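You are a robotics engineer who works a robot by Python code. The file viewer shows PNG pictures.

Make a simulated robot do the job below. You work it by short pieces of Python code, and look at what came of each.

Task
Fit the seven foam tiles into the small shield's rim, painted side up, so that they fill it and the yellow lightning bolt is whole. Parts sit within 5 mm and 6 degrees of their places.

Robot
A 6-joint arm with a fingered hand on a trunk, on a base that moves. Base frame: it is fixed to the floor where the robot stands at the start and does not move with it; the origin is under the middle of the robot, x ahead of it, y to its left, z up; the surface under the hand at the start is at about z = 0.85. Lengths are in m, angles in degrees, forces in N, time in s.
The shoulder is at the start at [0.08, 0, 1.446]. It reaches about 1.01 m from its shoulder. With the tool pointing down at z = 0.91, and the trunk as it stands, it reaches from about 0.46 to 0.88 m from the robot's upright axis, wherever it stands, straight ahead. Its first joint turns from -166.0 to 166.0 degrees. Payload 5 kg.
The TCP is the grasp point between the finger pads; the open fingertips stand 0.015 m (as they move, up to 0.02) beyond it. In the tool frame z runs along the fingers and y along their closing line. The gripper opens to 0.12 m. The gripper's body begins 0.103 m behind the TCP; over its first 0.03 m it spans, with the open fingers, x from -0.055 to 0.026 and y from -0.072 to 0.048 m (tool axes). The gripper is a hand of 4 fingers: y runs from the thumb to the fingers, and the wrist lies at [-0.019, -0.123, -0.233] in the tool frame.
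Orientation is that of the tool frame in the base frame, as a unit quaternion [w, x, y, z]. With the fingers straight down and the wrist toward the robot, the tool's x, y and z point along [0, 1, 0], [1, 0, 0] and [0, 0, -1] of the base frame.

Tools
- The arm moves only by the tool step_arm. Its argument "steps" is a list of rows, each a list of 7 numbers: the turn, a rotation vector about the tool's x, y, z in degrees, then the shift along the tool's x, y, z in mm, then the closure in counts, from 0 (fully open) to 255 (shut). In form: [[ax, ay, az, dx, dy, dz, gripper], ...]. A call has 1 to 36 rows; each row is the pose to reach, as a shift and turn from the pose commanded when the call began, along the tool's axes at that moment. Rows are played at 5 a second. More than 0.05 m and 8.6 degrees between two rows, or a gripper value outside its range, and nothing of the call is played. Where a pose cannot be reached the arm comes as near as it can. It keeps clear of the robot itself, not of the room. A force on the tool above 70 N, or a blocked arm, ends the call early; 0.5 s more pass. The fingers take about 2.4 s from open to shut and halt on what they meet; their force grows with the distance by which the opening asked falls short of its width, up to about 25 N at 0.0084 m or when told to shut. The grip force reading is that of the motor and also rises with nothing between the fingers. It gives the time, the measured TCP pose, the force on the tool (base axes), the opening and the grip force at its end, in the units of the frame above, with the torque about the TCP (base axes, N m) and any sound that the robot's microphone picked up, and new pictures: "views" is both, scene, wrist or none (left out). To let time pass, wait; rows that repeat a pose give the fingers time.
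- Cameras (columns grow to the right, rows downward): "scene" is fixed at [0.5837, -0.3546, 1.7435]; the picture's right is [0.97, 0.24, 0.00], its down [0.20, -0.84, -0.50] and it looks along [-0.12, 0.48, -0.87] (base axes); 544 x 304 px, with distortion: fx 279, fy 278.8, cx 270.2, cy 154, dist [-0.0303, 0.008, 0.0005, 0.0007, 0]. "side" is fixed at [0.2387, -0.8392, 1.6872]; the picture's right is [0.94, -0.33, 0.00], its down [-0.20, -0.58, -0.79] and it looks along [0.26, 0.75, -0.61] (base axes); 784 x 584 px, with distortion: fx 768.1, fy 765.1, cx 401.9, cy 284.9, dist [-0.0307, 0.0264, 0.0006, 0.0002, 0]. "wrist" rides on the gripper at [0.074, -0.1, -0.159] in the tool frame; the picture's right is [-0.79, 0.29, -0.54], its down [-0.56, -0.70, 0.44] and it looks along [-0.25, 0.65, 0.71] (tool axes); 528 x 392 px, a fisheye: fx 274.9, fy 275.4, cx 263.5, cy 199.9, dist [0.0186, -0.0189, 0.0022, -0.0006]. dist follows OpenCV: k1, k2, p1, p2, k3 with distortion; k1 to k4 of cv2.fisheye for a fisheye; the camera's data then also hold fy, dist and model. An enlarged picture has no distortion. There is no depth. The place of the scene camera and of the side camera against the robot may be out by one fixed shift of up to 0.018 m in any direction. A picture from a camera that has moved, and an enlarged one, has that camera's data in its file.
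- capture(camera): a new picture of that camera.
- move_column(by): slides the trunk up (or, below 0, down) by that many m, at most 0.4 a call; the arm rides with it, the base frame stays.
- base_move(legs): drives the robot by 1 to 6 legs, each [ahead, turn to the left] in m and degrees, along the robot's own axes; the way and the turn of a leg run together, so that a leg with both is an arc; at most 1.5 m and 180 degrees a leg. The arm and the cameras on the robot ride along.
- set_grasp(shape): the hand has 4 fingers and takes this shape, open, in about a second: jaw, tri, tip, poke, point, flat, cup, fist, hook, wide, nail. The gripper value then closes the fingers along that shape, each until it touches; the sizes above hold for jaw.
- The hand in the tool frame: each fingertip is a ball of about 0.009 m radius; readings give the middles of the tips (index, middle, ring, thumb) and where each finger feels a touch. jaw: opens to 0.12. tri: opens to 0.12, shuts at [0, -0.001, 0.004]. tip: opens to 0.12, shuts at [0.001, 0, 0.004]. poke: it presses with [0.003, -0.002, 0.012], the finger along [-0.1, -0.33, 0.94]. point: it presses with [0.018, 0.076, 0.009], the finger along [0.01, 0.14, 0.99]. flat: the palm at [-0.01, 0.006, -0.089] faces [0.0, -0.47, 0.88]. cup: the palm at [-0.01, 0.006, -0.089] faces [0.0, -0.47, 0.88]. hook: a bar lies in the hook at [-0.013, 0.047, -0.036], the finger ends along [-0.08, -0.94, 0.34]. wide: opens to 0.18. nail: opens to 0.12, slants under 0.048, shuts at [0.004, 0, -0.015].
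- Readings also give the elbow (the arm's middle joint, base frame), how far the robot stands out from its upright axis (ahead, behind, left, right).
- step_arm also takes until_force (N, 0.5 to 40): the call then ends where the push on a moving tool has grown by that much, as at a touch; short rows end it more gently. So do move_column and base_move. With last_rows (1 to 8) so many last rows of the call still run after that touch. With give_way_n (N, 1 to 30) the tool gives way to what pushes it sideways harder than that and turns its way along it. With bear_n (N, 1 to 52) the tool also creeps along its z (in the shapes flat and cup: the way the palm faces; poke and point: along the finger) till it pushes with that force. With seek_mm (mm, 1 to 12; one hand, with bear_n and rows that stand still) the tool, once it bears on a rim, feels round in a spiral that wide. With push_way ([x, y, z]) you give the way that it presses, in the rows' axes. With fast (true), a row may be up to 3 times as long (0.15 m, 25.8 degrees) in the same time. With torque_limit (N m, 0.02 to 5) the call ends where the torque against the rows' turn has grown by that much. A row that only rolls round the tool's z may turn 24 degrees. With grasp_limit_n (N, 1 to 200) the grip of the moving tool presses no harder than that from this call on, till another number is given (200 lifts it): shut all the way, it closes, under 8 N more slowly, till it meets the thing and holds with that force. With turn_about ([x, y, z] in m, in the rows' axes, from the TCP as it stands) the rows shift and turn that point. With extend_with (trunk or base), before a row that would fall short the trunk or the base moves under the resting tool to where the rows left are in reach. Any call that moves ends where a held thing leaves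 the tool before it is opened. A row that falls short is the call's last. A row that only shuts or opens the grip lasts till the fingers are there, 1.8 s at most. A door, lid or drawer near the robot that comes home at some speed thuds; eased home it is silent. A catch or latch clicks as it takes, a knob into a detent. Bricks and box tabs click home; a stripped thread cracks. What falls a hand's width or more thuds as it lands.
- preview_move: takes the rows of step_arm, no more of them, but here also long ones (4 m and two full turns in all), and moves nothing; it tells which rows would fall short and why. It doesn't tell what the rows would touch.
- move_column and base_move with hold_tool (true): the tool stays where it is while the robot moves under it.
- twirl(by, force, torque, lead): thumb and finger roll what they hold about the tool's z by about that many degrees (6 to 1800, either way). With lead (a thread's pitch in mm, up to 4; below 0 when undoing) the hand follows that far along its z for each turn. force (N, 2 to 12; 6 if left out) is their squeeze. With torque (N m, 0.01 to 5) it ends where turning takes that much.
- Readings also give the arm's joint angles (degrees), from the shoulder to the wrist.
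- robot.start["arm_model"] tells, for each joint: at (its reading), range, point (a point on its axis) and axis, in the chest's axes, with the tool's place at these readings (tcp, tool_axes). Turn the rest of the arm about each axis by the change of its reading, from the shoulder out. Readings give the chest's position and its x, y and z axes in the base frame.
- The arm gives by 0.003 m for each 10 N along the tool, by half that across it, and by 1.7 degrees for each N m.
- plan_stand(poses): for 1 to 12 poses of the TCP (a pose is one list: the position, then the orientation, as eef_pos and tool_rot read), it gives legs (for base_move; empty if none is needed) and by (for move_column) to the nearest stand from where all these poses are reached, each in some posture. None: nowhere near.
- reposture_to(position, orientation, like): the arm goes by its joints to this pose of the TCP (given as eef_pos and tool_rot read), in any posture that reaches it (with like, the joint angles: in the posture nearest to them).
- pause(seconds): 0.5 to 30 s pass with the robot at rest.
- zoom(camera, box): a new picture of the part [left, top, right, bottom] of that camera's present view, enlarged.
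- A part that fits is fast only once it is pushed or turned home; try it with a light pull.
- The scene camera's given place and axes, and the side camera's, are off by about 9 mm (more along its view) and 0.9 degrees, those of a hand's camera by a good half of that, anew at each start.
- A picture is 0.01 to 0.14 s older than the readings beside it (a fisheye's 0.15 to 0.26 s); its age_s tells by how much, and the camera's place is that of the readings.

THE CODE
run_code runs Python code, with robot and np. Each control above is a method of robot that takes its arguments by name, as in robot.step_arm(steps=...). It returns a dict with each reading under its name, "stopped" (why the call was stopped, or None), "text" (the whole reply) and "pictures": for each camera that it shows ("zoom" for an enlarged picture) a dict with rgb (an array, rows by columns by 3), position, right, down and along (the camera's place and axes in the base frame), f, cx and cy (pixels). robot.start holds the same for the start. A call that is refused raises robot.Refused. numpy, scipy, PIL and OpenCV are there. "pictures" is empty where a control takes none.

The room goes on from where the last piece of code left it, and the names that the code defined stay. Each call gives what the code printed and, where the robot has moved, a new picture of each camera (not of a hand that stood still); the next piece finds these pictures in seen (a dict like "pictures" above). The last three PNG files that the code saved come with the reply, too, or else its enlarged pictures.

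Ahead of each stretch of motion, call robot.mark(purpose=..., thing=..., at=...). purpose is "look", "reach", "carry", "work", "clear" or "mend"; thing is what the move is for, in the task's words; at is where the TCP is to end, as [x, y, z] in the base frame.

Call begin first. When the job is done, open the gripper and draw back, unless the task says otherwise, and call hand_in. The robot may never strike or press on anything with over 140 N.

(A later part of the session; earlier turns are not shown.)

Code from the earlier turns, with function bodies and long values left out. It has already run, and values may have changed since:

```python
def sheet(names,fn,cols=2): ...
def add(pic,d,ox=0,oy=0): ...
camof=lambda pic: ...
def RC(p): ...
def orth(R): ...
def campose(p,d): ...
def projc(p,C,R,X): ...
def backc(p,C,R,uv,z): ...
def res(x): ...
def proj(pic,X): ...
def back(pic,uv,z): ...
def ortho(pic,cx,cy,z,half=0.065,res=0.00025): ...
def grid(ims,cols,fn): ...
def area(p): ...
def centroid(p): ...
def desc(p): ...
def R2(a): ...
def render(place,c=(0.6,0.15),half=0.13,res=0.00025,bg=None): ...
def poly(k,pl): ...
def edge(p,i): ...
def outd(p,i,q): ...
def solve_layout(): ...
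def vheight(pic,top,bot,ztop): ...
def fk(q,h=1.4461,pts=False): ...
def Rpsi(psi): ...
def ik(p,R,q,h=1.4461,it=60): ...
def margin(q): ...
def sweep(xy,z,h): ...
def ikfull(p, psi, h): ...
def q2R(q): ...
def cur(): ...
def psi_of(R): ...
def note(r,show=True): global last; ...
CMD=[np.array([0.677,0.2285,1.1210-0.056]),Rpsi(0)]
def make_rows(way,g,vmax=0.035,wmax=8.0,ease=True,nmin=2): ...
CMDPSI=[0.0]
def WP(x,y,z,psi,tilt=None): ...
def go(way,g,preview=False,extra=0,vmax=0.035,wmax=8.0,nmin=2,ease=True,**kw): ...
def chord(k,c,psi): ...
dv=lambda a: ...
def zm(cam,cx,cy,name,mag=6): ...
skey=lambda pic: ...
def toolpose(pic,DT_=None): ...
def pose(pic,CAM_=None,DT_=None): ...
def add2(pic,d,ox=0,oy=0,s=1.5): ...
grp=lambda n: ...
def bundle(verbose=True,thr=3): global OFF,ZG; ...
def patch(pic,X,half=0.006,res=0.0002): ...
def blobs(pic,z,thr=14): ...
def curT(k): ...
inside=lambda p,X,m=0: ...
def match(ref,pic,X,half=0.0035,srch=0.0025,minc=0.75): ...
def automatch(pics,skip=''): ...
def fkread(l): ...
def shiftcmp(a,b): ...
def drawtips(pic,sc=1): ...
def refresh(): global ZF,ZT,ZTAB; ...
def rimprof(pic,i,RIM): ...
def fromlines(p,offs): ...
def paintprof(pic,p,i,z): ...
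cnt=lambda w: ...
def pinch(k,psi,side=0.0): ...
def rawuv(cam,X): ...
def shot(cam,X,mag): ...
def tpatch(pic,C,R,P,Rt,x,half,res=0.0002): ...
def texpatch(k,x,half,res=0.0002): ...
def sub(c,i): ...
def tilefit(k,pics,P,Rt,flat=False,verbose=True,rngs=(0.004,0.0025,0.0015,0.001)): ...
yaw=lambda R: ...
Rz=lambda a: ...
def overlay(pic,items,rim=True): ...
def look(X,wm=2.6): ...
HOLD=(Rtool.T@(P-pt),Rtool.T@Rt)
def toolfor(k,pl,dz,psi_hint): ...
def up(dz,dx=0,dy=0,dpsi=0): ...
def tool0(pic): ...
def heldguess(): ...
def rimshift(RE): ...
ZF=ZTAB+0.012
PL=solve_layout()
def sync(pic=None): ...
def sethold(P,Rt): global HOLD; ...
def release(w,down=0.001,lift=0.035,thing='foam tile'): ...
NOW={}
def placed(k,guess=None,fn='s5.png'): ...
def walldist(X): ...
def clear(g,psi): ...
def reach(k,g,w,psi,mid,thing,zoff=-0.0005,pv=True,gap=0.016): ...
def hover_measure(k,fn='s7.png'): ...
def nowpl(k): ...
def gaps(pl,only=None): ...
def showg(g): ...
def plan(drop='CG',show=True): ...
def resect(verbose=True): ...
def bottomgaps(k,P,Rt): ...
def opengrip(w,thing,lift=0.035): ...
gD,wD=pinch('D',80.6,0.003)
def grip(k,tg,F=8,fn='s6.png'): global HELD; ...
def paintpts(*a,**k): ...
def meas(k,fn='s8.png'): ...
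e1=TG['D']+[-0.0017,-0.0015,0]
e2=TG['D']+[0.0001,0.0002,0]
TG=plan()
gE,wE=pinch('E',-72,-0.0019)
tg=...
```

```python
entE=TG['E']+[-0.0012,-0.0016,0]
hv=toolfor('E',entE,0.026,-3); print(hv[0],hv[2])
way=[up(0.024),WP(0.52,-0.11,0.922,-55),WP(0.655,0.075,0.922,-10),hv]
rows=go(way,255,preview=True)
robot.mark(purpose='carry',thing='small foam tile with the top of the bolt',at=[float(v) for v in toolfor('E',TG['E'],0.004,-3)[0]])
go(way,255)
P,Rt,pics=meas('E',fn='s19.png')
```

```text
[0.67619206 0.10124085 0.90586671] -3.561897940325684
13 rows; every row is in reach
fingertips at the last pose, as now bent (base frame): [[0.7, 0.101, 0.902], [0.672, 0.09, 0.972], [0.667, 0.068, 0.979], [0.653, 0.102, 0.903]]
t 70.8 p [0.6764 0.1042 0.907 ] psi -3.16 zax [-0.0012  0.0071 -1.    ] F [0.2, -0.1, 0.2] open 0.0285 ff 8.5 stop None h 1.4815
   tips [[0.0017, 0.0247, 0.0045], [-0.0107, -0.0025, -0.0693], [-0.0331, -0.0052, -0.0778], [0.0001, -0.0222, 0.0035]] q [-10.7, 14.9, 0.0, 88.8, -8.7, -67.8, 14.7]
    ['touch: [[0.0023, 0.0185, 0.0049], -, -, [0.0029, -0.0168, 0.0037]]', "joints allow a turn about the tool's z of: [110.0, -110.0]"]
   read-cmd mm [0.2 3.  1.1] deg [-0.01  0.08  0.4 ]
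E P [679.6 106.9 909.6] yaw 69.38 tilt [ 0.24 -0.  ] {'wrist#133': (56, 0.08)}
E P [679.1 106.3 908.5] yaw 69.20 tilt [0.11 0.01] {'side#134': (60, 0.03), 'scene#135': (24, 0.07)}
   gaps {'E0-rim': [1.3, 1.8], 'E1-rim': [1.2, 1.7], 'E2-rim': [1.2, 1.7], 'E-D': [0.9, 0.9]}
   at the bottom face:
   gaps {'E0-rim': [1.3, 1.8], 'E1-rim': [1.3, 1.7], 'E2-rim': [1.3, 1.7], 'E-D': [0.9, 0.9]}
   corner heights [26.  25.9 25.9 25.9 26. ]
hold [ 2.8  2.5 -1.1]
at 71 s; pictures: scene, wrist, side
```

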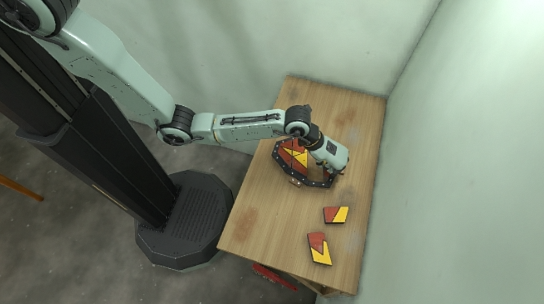

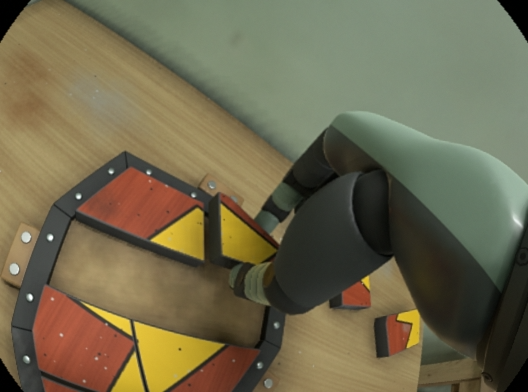

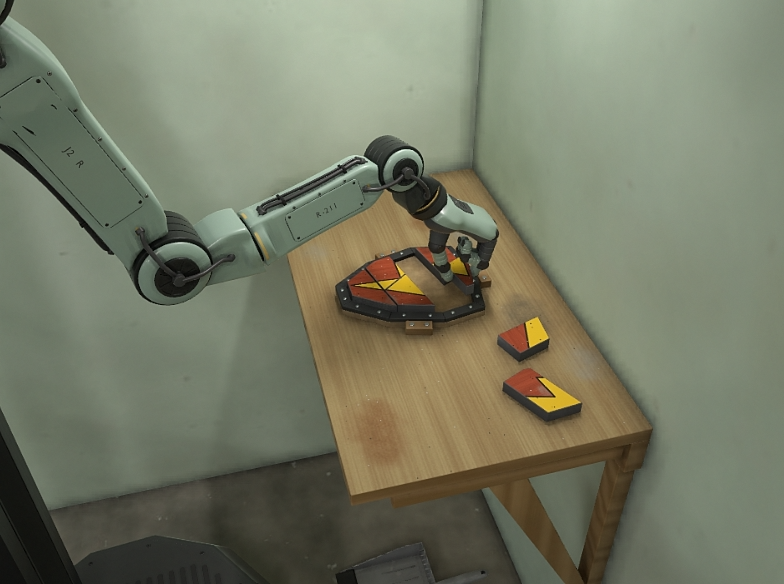

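```python
c=np.r_[P[:2],yaw(Rt)]
go([toolfor('E',c+[0,-0.0012,0],0.022,-3),toolfor('E',c+[0,-0.0012,0],0.017,-3),toolfor('E',c+[0,0.0001,0],0.0105,-3)],255,vmax=0.004,until_force=2.5)
P,Rt,pics=meas('E',fn='s19.png')
```

```text
t 72.2 p [0.675  0.1012 0.8911] psi -3.24 zax [-0.0012  0.0071 -1.    ] F [-0.4, 0.5, 0.3] open 0.0285 ff 8.6 stop None h 1.4815
   tips [[0.0017, 0.0247, 0.0045], [-0.0107, -0.0025, -0.0693], [-0.0331, -0.0052, -0.0778], [0.0001, -0.0222, 0.0035]] q [-10.4, 14.4, 0.0, 86.9, -8.7, -65.4, 14.9]
    ['touch: [[0.0021, 0.0179, 0.0042], -, -, [0.0017, -0.0161, 0.0034]]', "joints allow a turn about the tool's z of: [100.0, -110.0]"]
   read-cmd mm [-1.4 -2.6 -0.9] deg [ 0.03  0.1  -0.05]
E P [678.  104.  894.3] yaw 69.35 tilt [ 0.38 -0.22] {'wrist#136': (56, 0.07)}
E P [677.8 104.  893.4] yaw 69.11 tilt [0.43 0.1 ] {'side#137': (58, 0.04), 'scene#138': (23, 0.08)}
   gaps {'E0-rim': [-0.8, -0.3], 'E1-rim': [2.0, 2.3], 'E2-rim': [2.7, 3.2], 'E-D': [2.5, 2.5]}
   at the bottom face:
   gaps {'E0-rim': [-0.8, -0.4], 'E1-rim': [2.1, 2.5], 'E2-rim': [2.9, 3.4], 'E-D': [2.5, 2.4]}
   corner heights [11.  10.9 10.6 10.6 10.9]
hold [ 3.4  2.5 -1.7]
at 72 s; pictures: scene, wrist, side
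```

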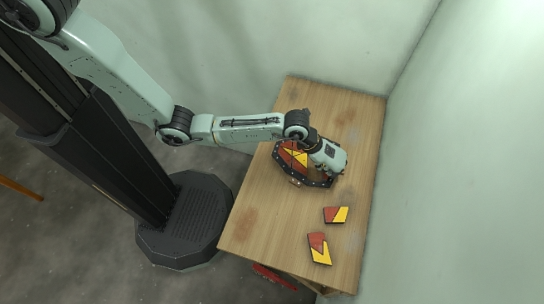

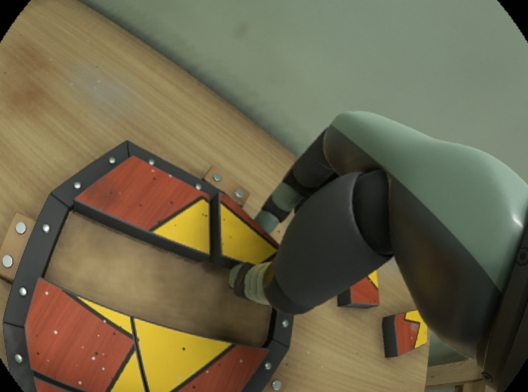

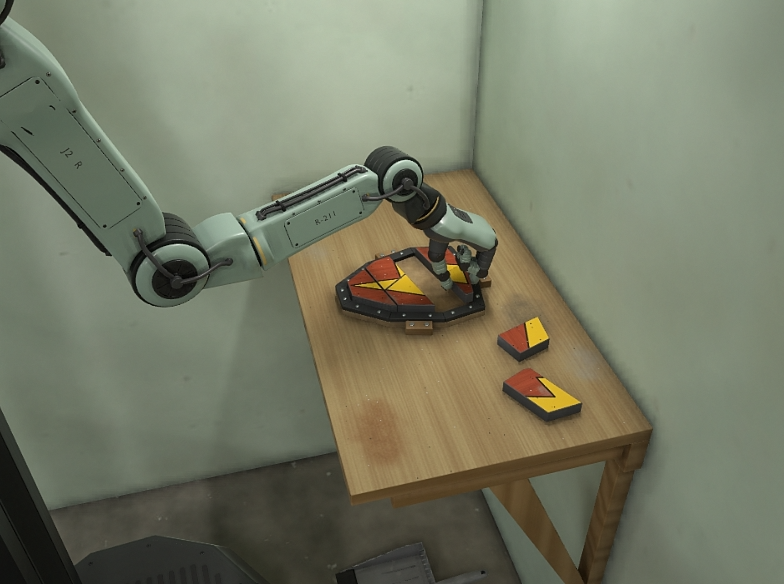

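```python
c=np.r_[0.6788,0.1063,yaw(Rt)]
go([toolfor('E',c,0.0095,-3)],255,vmax=0.003,until_force=2.5)
P,Rt,pics=meas('E',fn='s19.png')
```

```text
t 73.2 p [0.6776 0.1024 0.8896] psi -3.24 zax [ 0.0073  0.0069 -1.    ] F [0.2, -0.8, -0.9] open 0.0285 ff 8.6 stop None h 1.4815
   tips [[0.0017, 0.0247, 0.0045], [-0.0107, -0.0025, -0.0693], [-0.0331, -0.0052, -0.0778], [0.0001, -0.0222, 0.0035]] q [-10.6, 14.4, 0.0, 86.6, -8.8, -64.6, 15.1]
    ['touch: [[0.0018, 0.0179, 0.004], -, -, [0.0016, -0.0156, 0.0043]]', "joints allow a turn about the tool's z of: [100.0, -110.0]"]
   read-cmd mm [ 1.5 -0.7 -0.8] deg [-0.1  -0.07  0.04]
E P [680.3 105.8 893.2] yaw 69.43 tilt [-0.26 -0.26] {'wrist#139': (55, 0.04)}
E P [679.4 105.4 892.4] yaw 69.14 tilt [-0.36  0.03] {'side#140': (58, 0.03), 'scene#141': (20, 0.09)}
   gaps {'E0-rim': [0.4, 0.9], 'E1-rim': [0.7, 1.1], 'E2-rim': [1.0, 1.4], 'E-D': [1.9, 1.8]}
   at the bottom face:
   gaps {'E0-rim': [0.4, 0.9], 'E1-rim': [0.6, 1.0], 'E2-rim': [0.8, 1.3], 'E-D': [1.9, 1.9]}
   corner heights [9.8 9.8 9.9 9.9 9.6]
hold [ 3.   2.  -1.7]
at 73 s; pictures: scene, wrist, side
```

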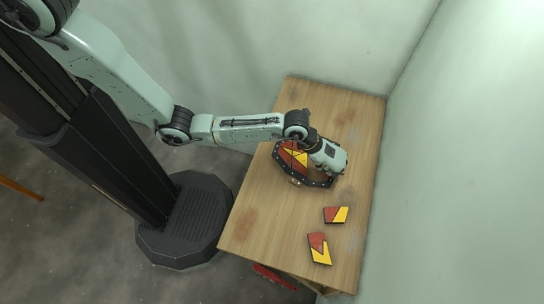

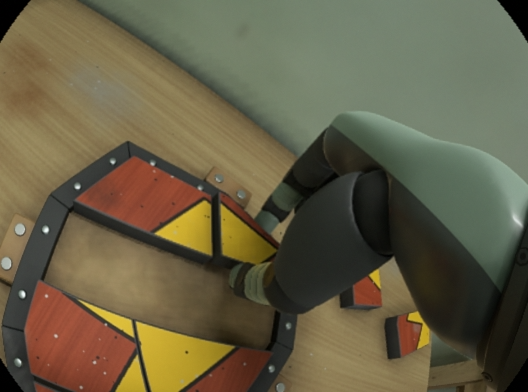

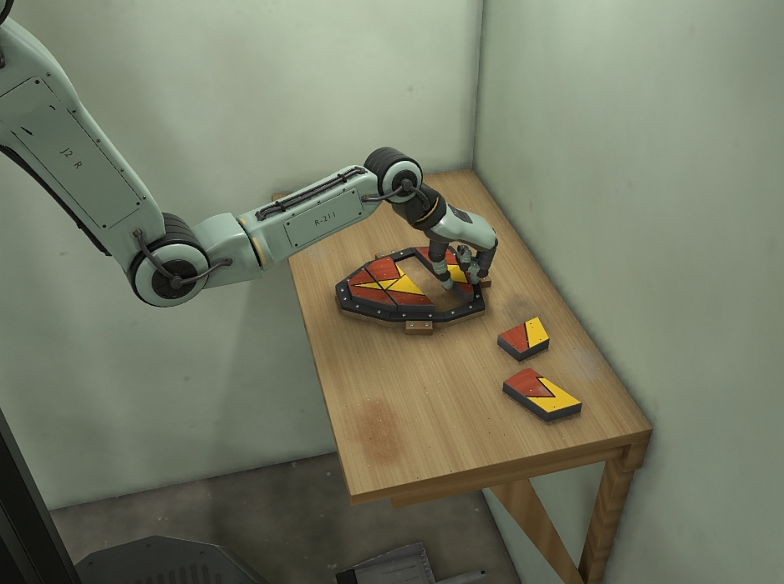

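```python
c=np.r_[P[:2],yaw(Rt)]
go([toolfor('E',c+[-0.0005,0.0011,0],0.0092,-3),toolfor('E',c+[-0.0005,0.0011,0],0.0064,-3),toolfor('E',c+[0.0007,0.0011,0],0.0055,-3),toolfor('E',c+[0.0007,0.0011,0],0.004,-3)],255,vmax=0.002,until_force=2.5)
P,Rt,pics=meas('E',fn='s19.png')
```

```text
t 74.6 p [0.6778 0.1038 0.8871] psi -3.24 zax [ 0.0073  0.0069 -1.    ] F [-0.1, -0.5, 1.3] open 0.028 ff 7.7 stop None h 1.4802
   tips [[0.0017, 0.0247, 0.0045], [-0.0107, -0.0025, -0.0693], [-0.0331, -0.0052, -0.0778], [0.0001, -0.0222, 0.0035]] q [-10.7, 14.5, 0.0, 85.6, -8.9, -63.8, 15.4]
    ['touch: [[0.0011, 0.0169, 0.0054], -, -, [0.0024, -0.016, 0.0036]]', "joints allow a turn about the tool's z of: [100.0, -110.0]"]
   read-cmd mm [-0.2  0.2  2.2] deg [-0.07 -0.36 -0.03]
E P [680.1 107.2 888.9] yaw 69.32 tilt [-0.68  0.12] {'wrist#142': (54, 0.02)}
E P [680.2 107.  888. ] yaw 69.06 tilt [-0.84  0.34] {'side#143': (59, 0.05), 'scene#144': (21, 0.1)}
   gaps {'E0-rim': [2.0, 2.5], 'E1-rim': [0.4, 0.7], 'E2-rim': [-0.1, 0.4], 'E-D': [0.7, 0.6]}
   at the bottom face:
   gaps {'E0-rim': [1.8, 2.3], 'E1-rim': [0.1, 0.4], 'E2-rim': [-0.4, 0.1], 'E-D': [1.0, 0.8]}
   corner heights [5.5 5.7 5.6 5.5 5. ]
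hold [ 3.4  2.4 -1.8]
at 75 s; pictures: scene, wrist, side
```

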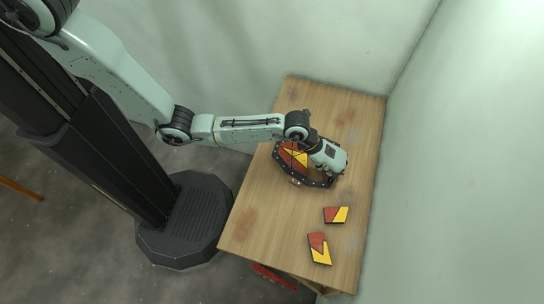

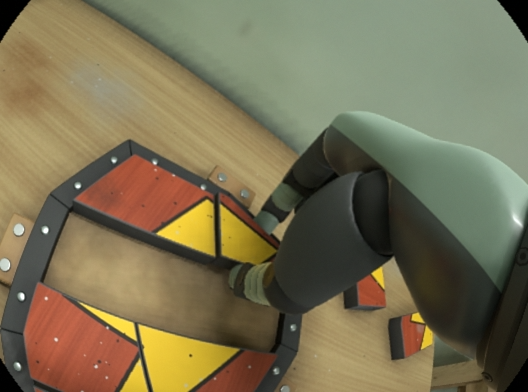

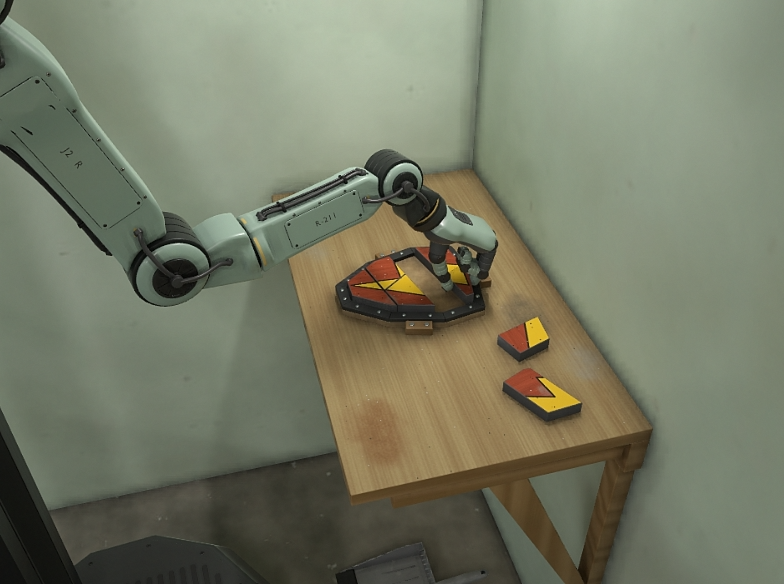

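```python
release(wE+0.010,down=0,thing='small foam tile with the top of the bolt')
HELD=[]; pics=placed('E',fn='s20.png'); placed('D',NOW['D'],fn='s11.png'); TG=plan()
```

```text
t 76.7 p [0.6796 0.1036 0.9192] psi -3.32 zax [ 0.0016  0.007  -1.    ] F [-0.1, -0.7, -0.3] open 0.0429 ff 0.1 stop None h 1.4802
   tips [[0.0002, 0.0298, 0.0043], [-0.0112, -0.0051, -0.0564], [-0.0334, -0.0083, -0.0648], [0.0011, -0.0313, 0.0038]] q [-10.7, 15.5, 0.0, 90.1, -8.6, -69.5, 14.5]
    ["joints allow a turn about the tool's z of: [110.0, -120.0]"]
E P [679.2 107.1 882.6] yaw 68.79 tilt [-0.25 -0.01] {'side#146': (82, 0.03), 'scene#147': (46, 0.09)}
  off mm [ 0.01  1.28 -0.02] deg -0.00
D P [671.8 179.9 882.7] yaw -165.87 tilt [-0.08 -0.06] {'side#149': (70, 0.02), 'scene#150': (8, 0.13)}
  off mm [-0.13  0.54  0.1 ] deg 0.12
   gaps {'A0-rim': [0.6, 2.6], 'A1-rim': [1.0, 1.5], 'A2-rim': [1.3, 1.7], 'A4-rim': [1.7, 2.1], 'B0-rim': [1.5, 1.1], 'B4-rim': [1.1, 0.8], 'C1-rim': [3.0, 3.1], 'F0-rim': [0.4, 0.3], 'G0-rim': [1.9, 1.8], 'G4-rim': [2.2, 2.0], 'D0-rim': [1.2, 1.3], 'D1-rim': [0.6, 0.8], 'E0-rim': [2.2, 2.6], 'E1-rim': [1.6, 1.6], 'E2-rim': [0.8, 1.3], 'B-A': [3.6, 2.1], 'C-A': [2.7, 2.5], 'B-C': [1.9, 0.9], 'F-B': [1.2, 1.6], 'G-C': [1.6, 1.2], 'F-G': [2.0, 2.2], 'F-D': [1.2, 1.2], 'E-G': [1.4, 1.5], 'E-D': [1.4, 1.2]}
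{'A': [0.5, -0.7, 0.7], 'B': [1.1, 0.6, -0.5], 'C': [1.2, 1.5, 0.2], 'D': [-0.1, 0.5, 0.1], 'E': [0.0, 1.3, -0.0], 'F': [0.5, 1.0, -0.0], 'G': [0.7, 0.7, -0.1]}
at 77 s; pictures: scene, wrist, side
```

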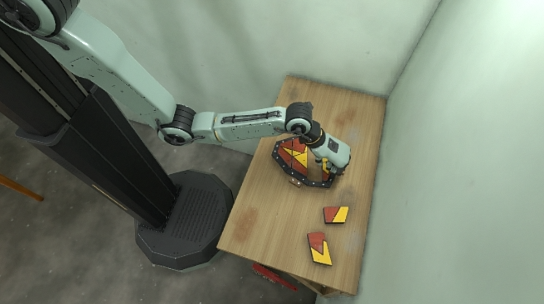

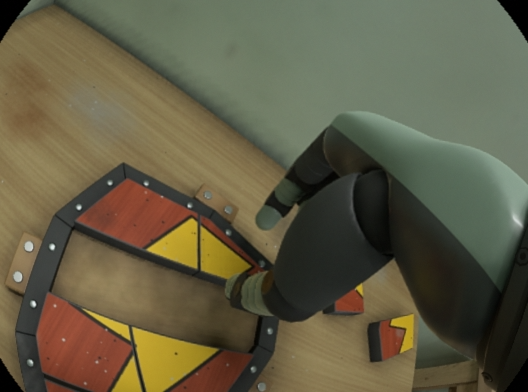

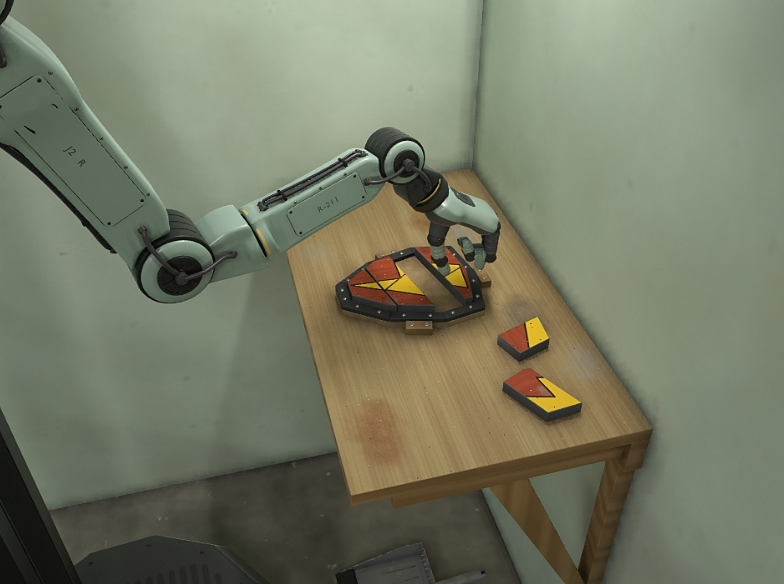

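```python
gF,wF=pinch('F',4,-0.0019); clear(gF,4)
tg=reach('F',gF,wF,4,[WP(0.70,0.04,0.928,0)],'foam tile, half red and half yellow',zoff=-0.0008)
P,Rt=grip('F',(tg[0]+np.r_[0.001*dv(4),0.0],),F=8,fn='s21.png')
```

```text
F width 71.0 ['edge 0 ends 18.0 33.3 ang 11.8', 'edge 2 ends 22.9 32.7 ang 12.2']
index (0.558, 0.051) knuckle (0.546, 0.058) palm (0.53, 0.065) box (0.526, 0.039) box2 (0.614, 0.025) cam (0.509, 0.22) wrist (0.604, 0.229) 
10 every row is in reach
t 79.1 p [ 0.7276 -0.0437  0.8687] psi 3.81 zax [ 0.0013  0.0043 -1.    ] F [0.2, 0.5, -0.2] open 0.0848 ff 0.0 stop None h 1.4802
   tips [[-0.0003, 0.0509, 0.0053], [-0.0108, -0.0038, -0.0559], [-0.0334, -0.0083, -0.0648], [0.0003, -0.0522, 0.0033]] q [7.8, 22.0, 0.0, 71.8, 8.5, -57.7, -13.8]
    ["joints allow a turn about the tool's z of: [100.0, -60.0]"]
   err mm [-1.2  0.7 -1.3] fk [-1.8  0.9 -1.5]
t 80.9 p [ 0.7284 -0.0433  0.8692] psi 3.81 zax [ 0.0013  0.0043 -1.    ] F [-0.3, -0.2, 0.3] open 0.0654 ff 7.8 stop None h 1.4802
   tips [[0.0003, 0.0411, 0.0048], [-0.0113, -0.0038, -0.0646], [-0.0329, -0.0073, -0.0726], [0.0, -0.0446, 0.003]] q [7.8, 22.2, 0.0, 71.7, 8.5, -57.7, -13.9]
    ['mean force: [0.07, -0.23, -0.11]', 'touch: [[0.0004, 0.0344, 0.0047], -, -, [0.0021, -0.0379, 0.0029]]', "joints allow a turn about the tool's z of: [100.0, -60.0]"]
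   resect 18 4 [-0.41 -0.4  -0.06 -0.01 -0.06  0.05] med 0.14
F P [727.4 -42.  871. ] yaw 0.24 tilt [ 0.16 -0.29] {'wrist#159': (62, 0.02), 'side#160': (66, 0.02), 'scene#161': (13, 0.06)}
   moved [-1.   0.5  0.3]
hold [ 1.9 -0.3 -1.6]
at 81 s; pictures: scene, wrist, side
```

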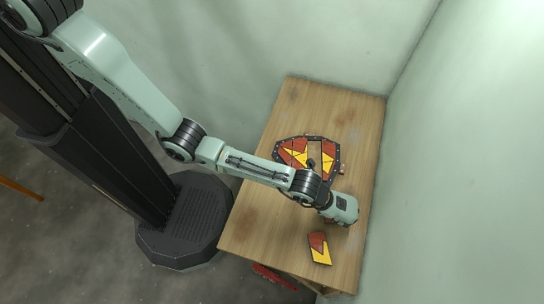

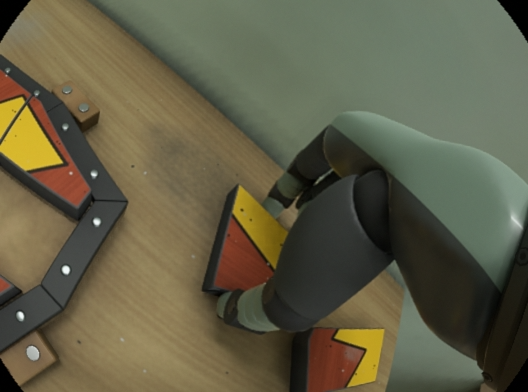

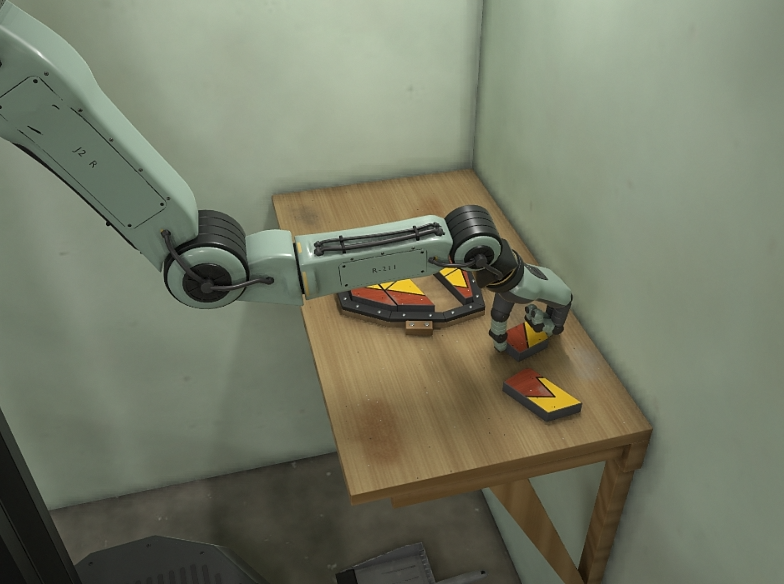

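```python
SD=np.r_[dv(99.5),0]; SN=np.r_[dv(9.5),0]
entF=TG['F']-0.002*SD
hv=toolfor('F',entF,0.025,-90); print(hv[0],hv[2])
way=[up(0.026),WP(0.71,0.0,0.925,-18),WP(0.63,0.165,0.923,-82),hv]
rows=go(way,255,preview=True)
robot.mark(purpose='carry',thing='foam tile, half red and half yellow',at=[float(v) for v in toolfor('F',TG['F'],0.003,-90)[0]])
go(way,255)
P,Rt,pics=meas('F',fn='s22.png')
```

```text
[0.62007118 0.18579595 0.90602952] -90.74438866355163
15 rows; every row is in reach
fingertips at the last pose, as now bent (base frame): [[0.62, 0.145, 0.902], [0.61, 0.19, 0.971], [0.588, 0.194, 0.98], [0.621, 0.231, 0.904]]
t 84.4 p [0.6197 0.1871 0.906 ] psi -90.69 zax [-0.0061 -0.01   -0.9999] F [-0.1, 0.2, -0.7] open 0.0653 ff 8.4 stop None h 1.4802
   tips [[0.0003, 0.0411, 0.0048], [-0.0111, -0.003, -0.0695], [-0.0327, -0.005, -0.0774], [0.0, -0.0446, 0.003]] q [-30.7, 35.7, 0.0, 55.1, -33.3, -109.3, 115.3]
    ['touch: [[0.0004, 0.034, 0.0046], -, -, [0.0013, -0.0389, 0.0034]]', "joints allow a turn about the tool's z of: [30.0, -230.0]"]
   read-cmd mm [-0.4  1.3 -0. ] deg [-0.28  0.23  0.06]
F P [622.8 187.1 908.1] yaw -94.72 tilt [-0.2  -0.22] {'wrist#162': (60, 0.03)}
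F P [622.5 187.5 906.8] yaw -94.51 tilt [0.11 0.21] {'side#163': (45, 0.04), 'scene#164': (26, 0.09)}
   gaps {'F0-rim': [1.1, 0.9], 'F-B': [2.0, 2.3], 'F-D': [0.5, 0.4]}
   at the bottom face:
   gaps {'F0-rim': [1.2, 1.0], 'F-B': [2.0, 2.3], 'F-D': [0.6, 0.4]}
   corner heights [24.  24.1 24.3 24.3]
hold [ 2.2 -1.  -0.7]
at 84 s; pictures: scene, wrist, side
```

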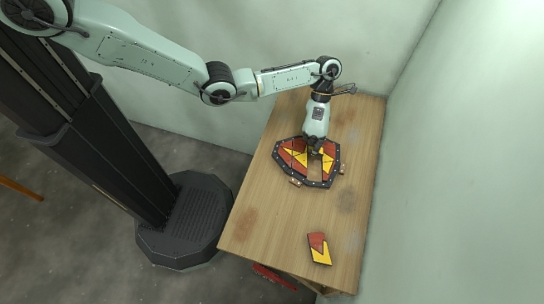

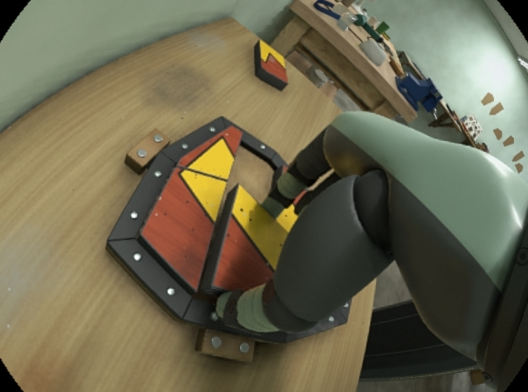

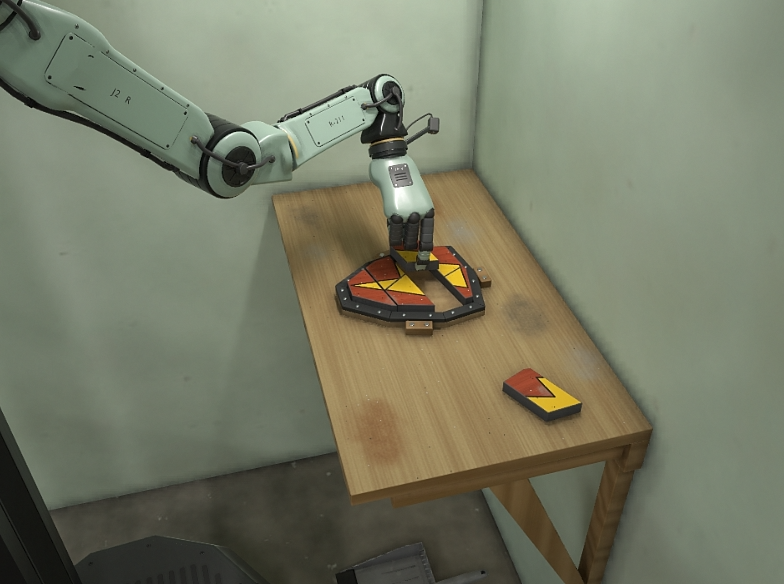

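```python
NOW['D']=tilefit('D',look(NOW['D'][0])[1:],*NOW['D'],flat=ZF+0.02,rngs=(0.002,0.0015,0.001))
c=np.r_[P[:2],yaw(Rt)]; g=gaps({**{m:nowpl(m) for m in NOW},'F':c},'F'); showg(g)
c2=c+SN*(g['F-D'].mean()-g['F-B'].mean())/2-0.0012*SD
go([toolfor('F',c2,0.0225,-90),toolfor('F',c2,0.017,-90)],255,vmax=0.003,until_force=2.5)
P,Rt,pics=meas('F',fn='s22.png')
```

```text
D P [671.8 180.2 882.6] yaw -165.83 tilt [-0. -0.] {'side#166': (65, 0.03), 'scene#167': (83, 0.08)}
   gaps {'F0-rim': [1.1, 0.9], 'F-B': [2.0, 2.3], 'F-D': [0.6, 0.4]}
t 85.7 p [0.6201 0.1846 0.8986] psi -90.57 zax [-0.004 -0.002 -1.   ] F [-0.2, -0.8, -0.2] open 0.0661 ff 7.7 stop None h 1.4802
   tips [[0.0, 0.0403, 0.0043], [-0.0111, -0.003, -0.0695], [-0.0327, -0.005, -0.0774], [-0.0017, -0.0456, 0.0042]] q [-30.5, 35.2, 0.0, 54.8, -32.9, -108.3, 115.6]
    ['touch: [[0.0012, 0.0345, 0.0053], -, -, [0.001, -0.038, 0.0041]]', "joints allow a turn about the tool's z of: [30.0, -230.0]"]
   read-cmd mm [ 0.4 -0.6 -0.3] deg [0.2  0.08 0.13]
F P [622.1 184.8 900.4] yaw -94.44 tilt [-0.14 -0.51] {'wrist#168': (61, 0.02)}
F P [621.2 184.8 899.5] yaw -93.49 tilt [ 1.5  -0.04] {'side#169': (41, 0.04), 'scene#170': (26, 0.05)}
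   gaps {'F0-rim': [3.0, 3.7], 'F-B': [-0.3, 1.1], 'F-D': [1.5, 2.8]}
   at the bottom face:
   gaps {'F0-rim': [2.9, 3.6], 'F-B': [-0.8, 0.6], 'F-D': [2.0, 3.3]}
   corner heights [16.5 17.8 17.4 16. ]
hold [ 1.4 -0.6 -1. ]
at 86 s; pictures: scene, wrist, side
```

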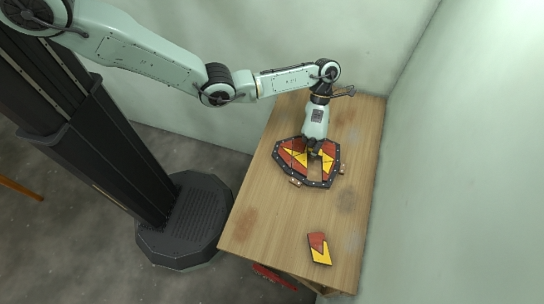

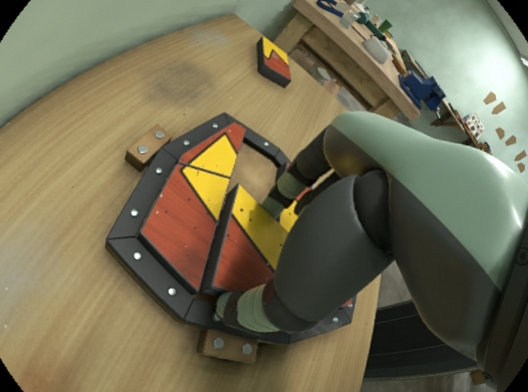

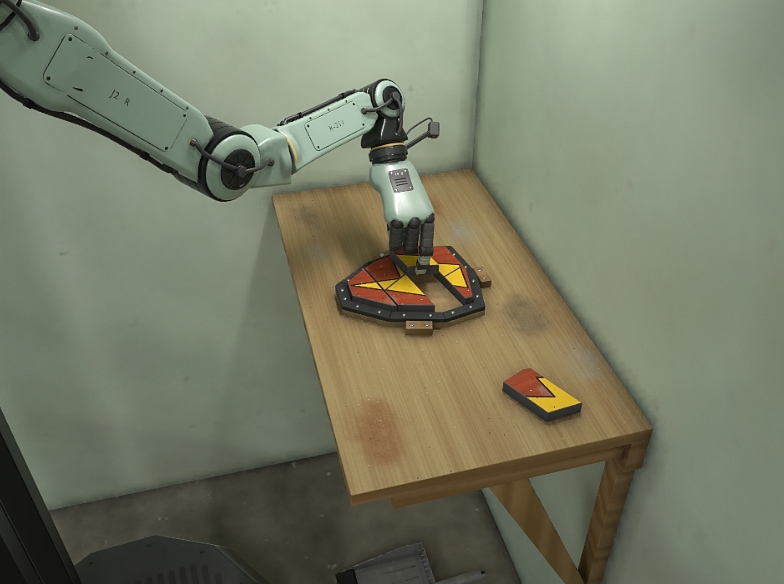

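```python
note(robot.pause(seconds=0.5))
def recheck(ks):
    for k in ks:
        old=NOW[k][0].copy(); NOW[k]=tilefit(k,look(NOW[k][0])[1:],*NOW[k],flat=ZF+0.02,rngs=(0.003,0.002,0.0015,0.001),verbose=False); print('  ',k,'moved',np.round((NOW[k][0]-old)*1000,1),'off',np.round((nowpl(k)-PL[k])*[1000,1000,1],1))
recheck('ABCDE')
P,Rt,pics=meas('F',fn='s23.png')
```

```text
t 86.2 p [0.6202 0.1848 0.8988] psi -90.57 zax [-0.002 -0.002 -1.   ] F [-0.2, 0.3, 1.0] open 0.0664 ff 8.2 stop None h 1.4802
   tips [[0.0, 0.0403, 0.0043], [-0.0111, -0.003, -0.0695], [-0.0327, -0.005, -0.0774], [-0.0017, -0.0456, 0.0042]] q [-30.5, 35.2, 0.0, 54.9, -32.9, -108.3, 115.5]
    ['mean force: [0.58, 0.04, 0.44]', 'touch: [[0.0008, 0.0337, 0.0053], -, -, [0.0014, -0.0382, 0.0039]]']
   A moved [ 0.   0.1 -0.1] off [ 0.5 -0.6  0.7]
   B moved [-0.8 -0.3 -0.2] off [0.3 0.3 0.4]
   C moved [-0.3 -0.3  0.3] off [1.  1.2 0.2]
   D moved [ 0.  0. -0.] off [-0.1  0.8  0.2]
   E moved [0.  0.1 0. ] off [0.  1.4 0. ]
F P [621.9 185.1 900.4] yaw -93.49 tilt [ 1.02 -0.27] {'wrist#186': (60, 0.02)}
F P [621.3 185.  899.5] yaw -93.28 tilt [ 1.18 -0.06] {'side#187': (43, 0.05), 'scene#188': (27, 0.12)}
   gaps {'F0-rim': [2.7, 3.6], 'F-B': [1.1, 1.7], 'F-D': [1.2, 2.8]}
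   at the bottom face:
   gaps {'F0-rim': [2.6, 3.5], 'F-B': [0.7, 1.3], 'F-D': [1.6, 3.2]}
   corner heights [16.6 17.6 17.3 16.2]
hold [ 1.2 -0.6 -0.6]
at 86 s; pictures: scene, wrist, side
```

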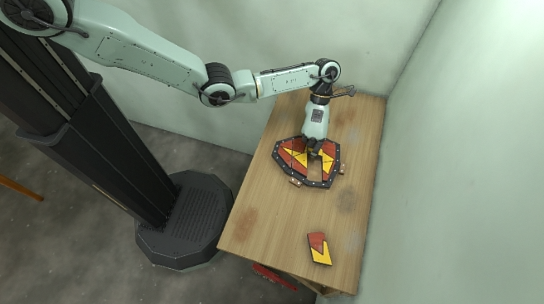

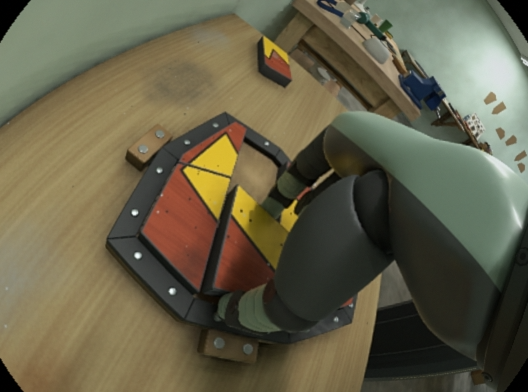

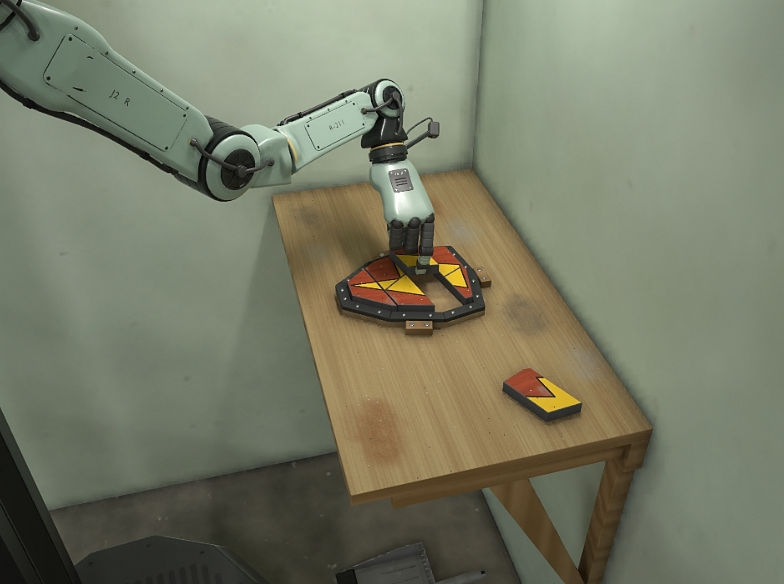

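```python
TG=plan()
def leveloff(k,pl,dz,psi):
    # keep the hand's present lean; only shift and turn about the vertical
    Pn,Rn=CMD[0]+CMD[1]@HOLD[0],CMD[1]@HOLD[1]; dy=(pl[2]-yaw(Rn)+180)%360-180; Rtool=Rz(dy)@CMD[1]
    return (np.r_[pl[:2],ZF+0.02+dz]-Rtool@HOLD[0],Rtool,CMDPSI[0]+dy)
f1=TG['F']-0.0026*SD; f2=TG['F'].copy()
go([leveloff('F',f1,0.013,-90),leveloff('F',f1,0.0066,-90),leveloff('F',f2,0.0052,-90),leveloff('F',f2,0.003,-90)],255,vmax=0.0035,until_force=2.5)
P,Rt,pics=meas('F',fn='s23.png')
```

```text
gaps {'A0-rim': [0.6, 2.6], 'A1-rim': [1.1, 1.6], 'A2-rim': [1.4, 1.7], 'A4-rim': [1.7, 2.1], 'B0-rim': [1.1, 1.1], 'B4-rim': [0.7, 0.9], 'C1-rim': [2.6, 2.8], 'F0-rim': [0.2, 0.4], 'G0-rim': [1.9, 1.9], 'G4-rim': [2.1, 1.9], 'D0-rim': [1.1, 1.3], 'D1-rim': [0.4, 0.6], 'E0-rim': [2.3, 2.7], 'E1-rim': [1.6, 1.6], 'E2-rim': [0.9, 1.3], 'B-A': [2.3, 2.0], 'C-A': [2.3, 2.2], 'B-C': [1.5, 1.5], 'F-B': [2.0, 1.7], 'G-C': [1.6, 1.5], 'F-G': [1.9, 2.2], 'F-D': [1.5, 1.8], 'E-G': [1.6, 1.7], 'E-D': [1.6, 1.3]}
{'A': [0.5, -0.6, 0.7], 'B': [0.3, 0.3, 0.4], 'C': [1.0, 1.2, 0.2], 'D': [-0.1, 0.8, 0.2], 'E': [0.0, 1.4, 0.0], 'F': [0.1, 0.9, 0.3], 'G': [0.5, 0.7, 0.0]}
t 87.7 p [0.6179 0.187  0.8854] psi -91.49 zax [-0.0041 -0.0039 -1.    ] F [0.4, -0.7, -0.5] open 0.0655 ff 7.9 stop None h 1.4802
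   tips [[0.0002, 0.0412, 0.0053], [-0.0111, -0.003, -0.0695], [-0.0327, -0.005, -0.0774], [0.0, -0.045, 0.0047]] q [-30.7, 36.2, 0.0, 50.8, -32.1, -106.4, 118.1]
    ['touch: [[0.0011, 0.0349, 0.0046], -, -, [0.002, -0.0364, 0.0043]]', "joints allow a turn about the tool's z of: [20.0, -230.0]"]
   read-cmd mm [-2.1 -0.4  0.4] deg [-0.13  0.1  -0.1 ]
F P [620.6 186.8 887. ] yaw -95.30 tilt [ 0.16 -0.22] {'wrist#189': (61, 0.02)}
F P [621.1 187.5 886.3] yaw -94.98 tilt [ 0.22 -0.25] {'side#190': (45, 0.02), 'scene#191': (30, 0.08)}
   gaps {'F0-rim': [1.0, 0.4], 'F-B': [2.3, 1.2], 'F-D': [2.3, 1.5]}
   at the bottom face:
   gaps {'F0-rim': [0.9, 0.3], 'F-B': [2.3, 1.1], 'F-D': [2.4, 1.5]}
   corner heights [3.8 4.  3.7 3.4]
hold [ 2.8 -0.7 -0.9]
at 88 s; pictures: scene, wrist, side
```

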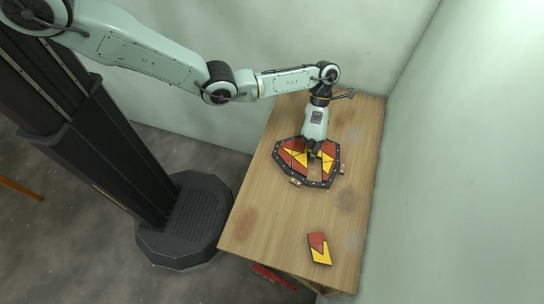

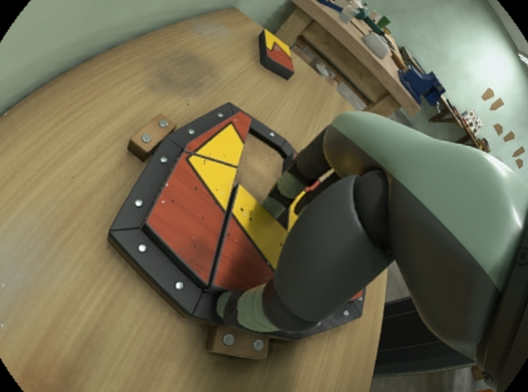

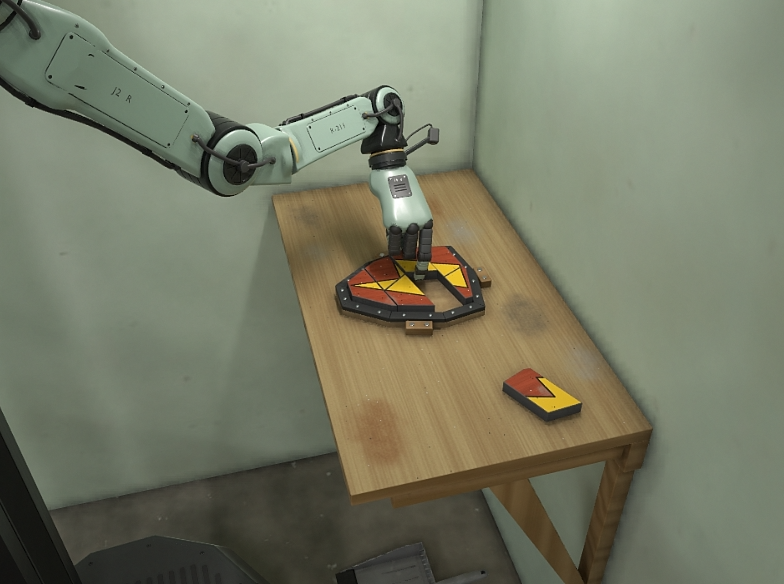

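```python
release(wF+0.009,down=0.001,thing='foam tile, half red and half yellow')
HELD=[]; pics=placed('F',fn='s24.png'); recheck('ABCDE'); TG=plan()
gG,wG=pinch('G',-76.8,-0.0014); clear(gG,-76.8)
```

```text
t 89.9 p [0.6164 0.1899 0.9191] psi -91.49 zax [-0.004  -0.0019 -1.    ] F [0.0, 0.2, -0.4] open 0.08 ff 0.0 stop None h 1.4802
   tips [[0.0004, 0.0483, 0.0046], [-0.0109, -0.0057, -0.0561], [-0.0332, -0.0078, -0.0653], [-0.0002, -0.0499, 0.0038]] q [-31.0, 35.3, 0.0, 58.3, -33.2, -111.9, 114.7]
    ["joints allow a turn about the tool's z of: [40.0, -240.0]"]
F P [621.1 186.7 882.5] yaw -95.08 tilt [ 0.07 -0.01] {'side#193': (79, 0.02), 'scene#194': (48, 0.08)}
  off mm [-0.04 -0.33 -0.06] deg -0.64
   A moved [ 0. -0. -0.] off [ 0.5 -0.6  0.7]
   B moved [-0.5 -0.2  0.3] off [-0.2  0.1  0.1]
   C moved [-0.5 -0.3  0. ] off [0.5 0.8 0.8]
   D moved [0. 0. 0.] off [-0.1  0.8  0. ]
   E moved [0. 0. 0.] off [0.  1.4 0. ]
   gaps {'A0-rim': [0.6, 2.6], 'A1-rim': [1.1, 1.6], 'A2-rim': [1.4, 1.7], 'A4-rim': [1.7, 2.1], 'B0-rim': [1.1, 1.0], 'B4-rim': [1.0, 1.0], 'C1-rim': [1.9, 2.8], 'F0-rim': [1.8, 1.1], 'G0-rim': [1.4, 1.7], 'G4-rim': [1.6, 1.5], 'D0-rim': [1.2, 1.2], 'D1-rim': [0.4, 0.5], 'E0-rim': [2.3, 2.7], 'E1-rim': [1.6, 1.6], 'E2-rim': [0.8, 1.3], 'B-A': [2.0, 1.3], 'C-A': [1.6, 1.9], 'B-C': [2.0, 1.1], 'F-B': [2.6, 1.6], 'G-C': [1.9, 1.4], 'F-G': [1.8, 0.8], 'F-D': [2.5, 1.7], 'E-G': [2.0, 1.6], 'E-D': [1.5, 1.4]}
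{'A': [0.5, -0.6, 0.7], 'B': [-0.2, 0.1, 0.1], 'C': [0.5, 0.8, 0.8], 'D': [-0.1, 0.8, 0.0], 'E': [0.0, 1.4, 0.0], 'F': [-0.0, -0.3, -0.6], 'G': [0.3, 0.3, 0.4]}
G width 90.8 ['edge 0 ends 8.4 33.7 ang 6.2', 'edge 2 ends 21.3 34.1 ang 12.7']
index (0.741, 0.12) knuckle (0.733, 0.11) palm (0.723, 0.096) box (0.748, 0.087) box2 (0.776, 0.172) cam (0.566, 0.098) wrist (0.573, 0.194)
at 90 s; pictures: scene, wrist, side
```

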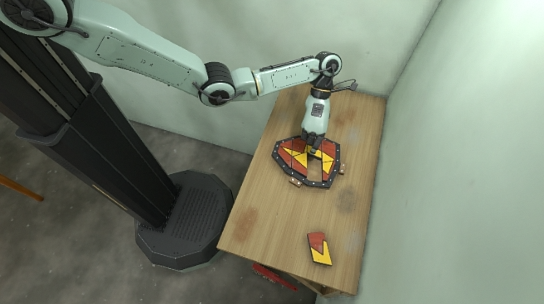

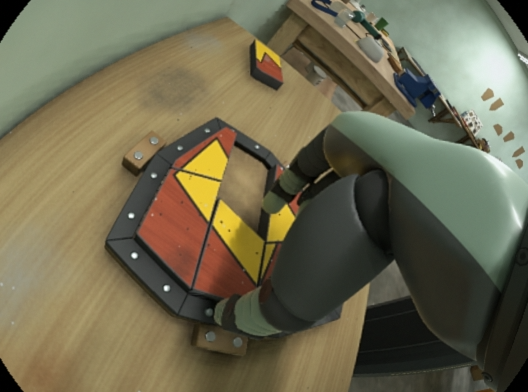

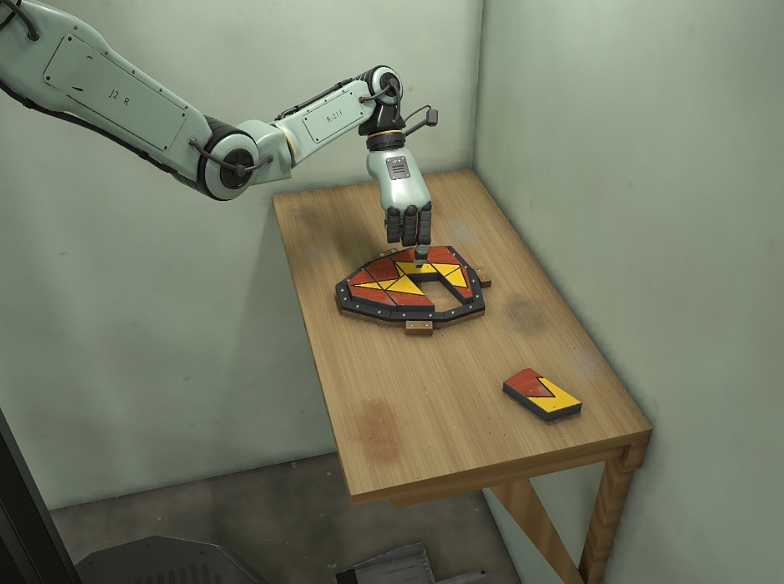

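```python
tg=reach('G',gG,wG,-76.8,[WP(0.635,0.12,0.935,-88),WP(0.685,-0.12,0.928,-78)],'last foam tile, with the notch of the bolt',zoff=-0.0003)
P,Rt=grip('G',(tg[0]+np.r_[0.001*dv(-76.8),0.0],),F=8,fn='s25.png')
```

```text
16 every row is in reach
t 93.4 p [ 0.6943 -0.1632  0.8701] psi -77.03 zax [ 0.  0. -1.] F [-0.4, 0.1, -0.5] open 0.1061 ff 0.1 stop None h 1.4802
   tips [[-0.0005, 0.061, 0.0048], [-0.0109, -0.0057, -0.0561], [-0.0332, -0.0078, -0.0653], [0.0001, -0.0629, 0.0044]] q [4.7, 28.6, 0.0, 61.5, -35.7, -79.5, 75.7]
    ["joints allow a turn about the tool's z of: [30.0, -140.0]"]
   err mm [ 3.  -3.8 -0.1] fk [ 2.7 -3.4  0. ]
t 95.3 p [ 0.6917 -0.1598  0.8716] psi -76.91 zax [ 0.  0. -1.] F [-0.8, -0.2, 0.1] open 0.085 ff 8.2 stop None h 1.4802
   tips [[-0.0002, 0.0511, 0.0049], [-0.0111, -0.0037, -0.0637], [-0.0326, -0.0077, -0.0735], [-0.0001, -0.0557, 0.0029]] q [4.4, 28.1, 0.0, 62.6, -35.6, -80.0, 75.5]
    ['mean force: [0.23, 0.05, -0.2]', 'touch: [[0.0023, 0.0452, 0.0053], -, -, [0.0016, -0.0466, 0.003]]', "joints allow a turn about the tool's z of: [30.0, -140.0]"]
   resect 5 0 [-1.43 -0.14 -1.09 -0.02  0.02 -0.04] med 0.07
G P [ 692.4 -159.3  871.4] yaw 0.07 tilt [-0.21 -0.21] {'wrist#218': (79, 0.08), 'side#219': (44, 0.07), 'scene#220': (10, 0.08)}
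   moved [0.3 0.2 0.7]
hold [ 2.   0.3 -0.7]
at 95 s; pictures: scene, wrist, side
```

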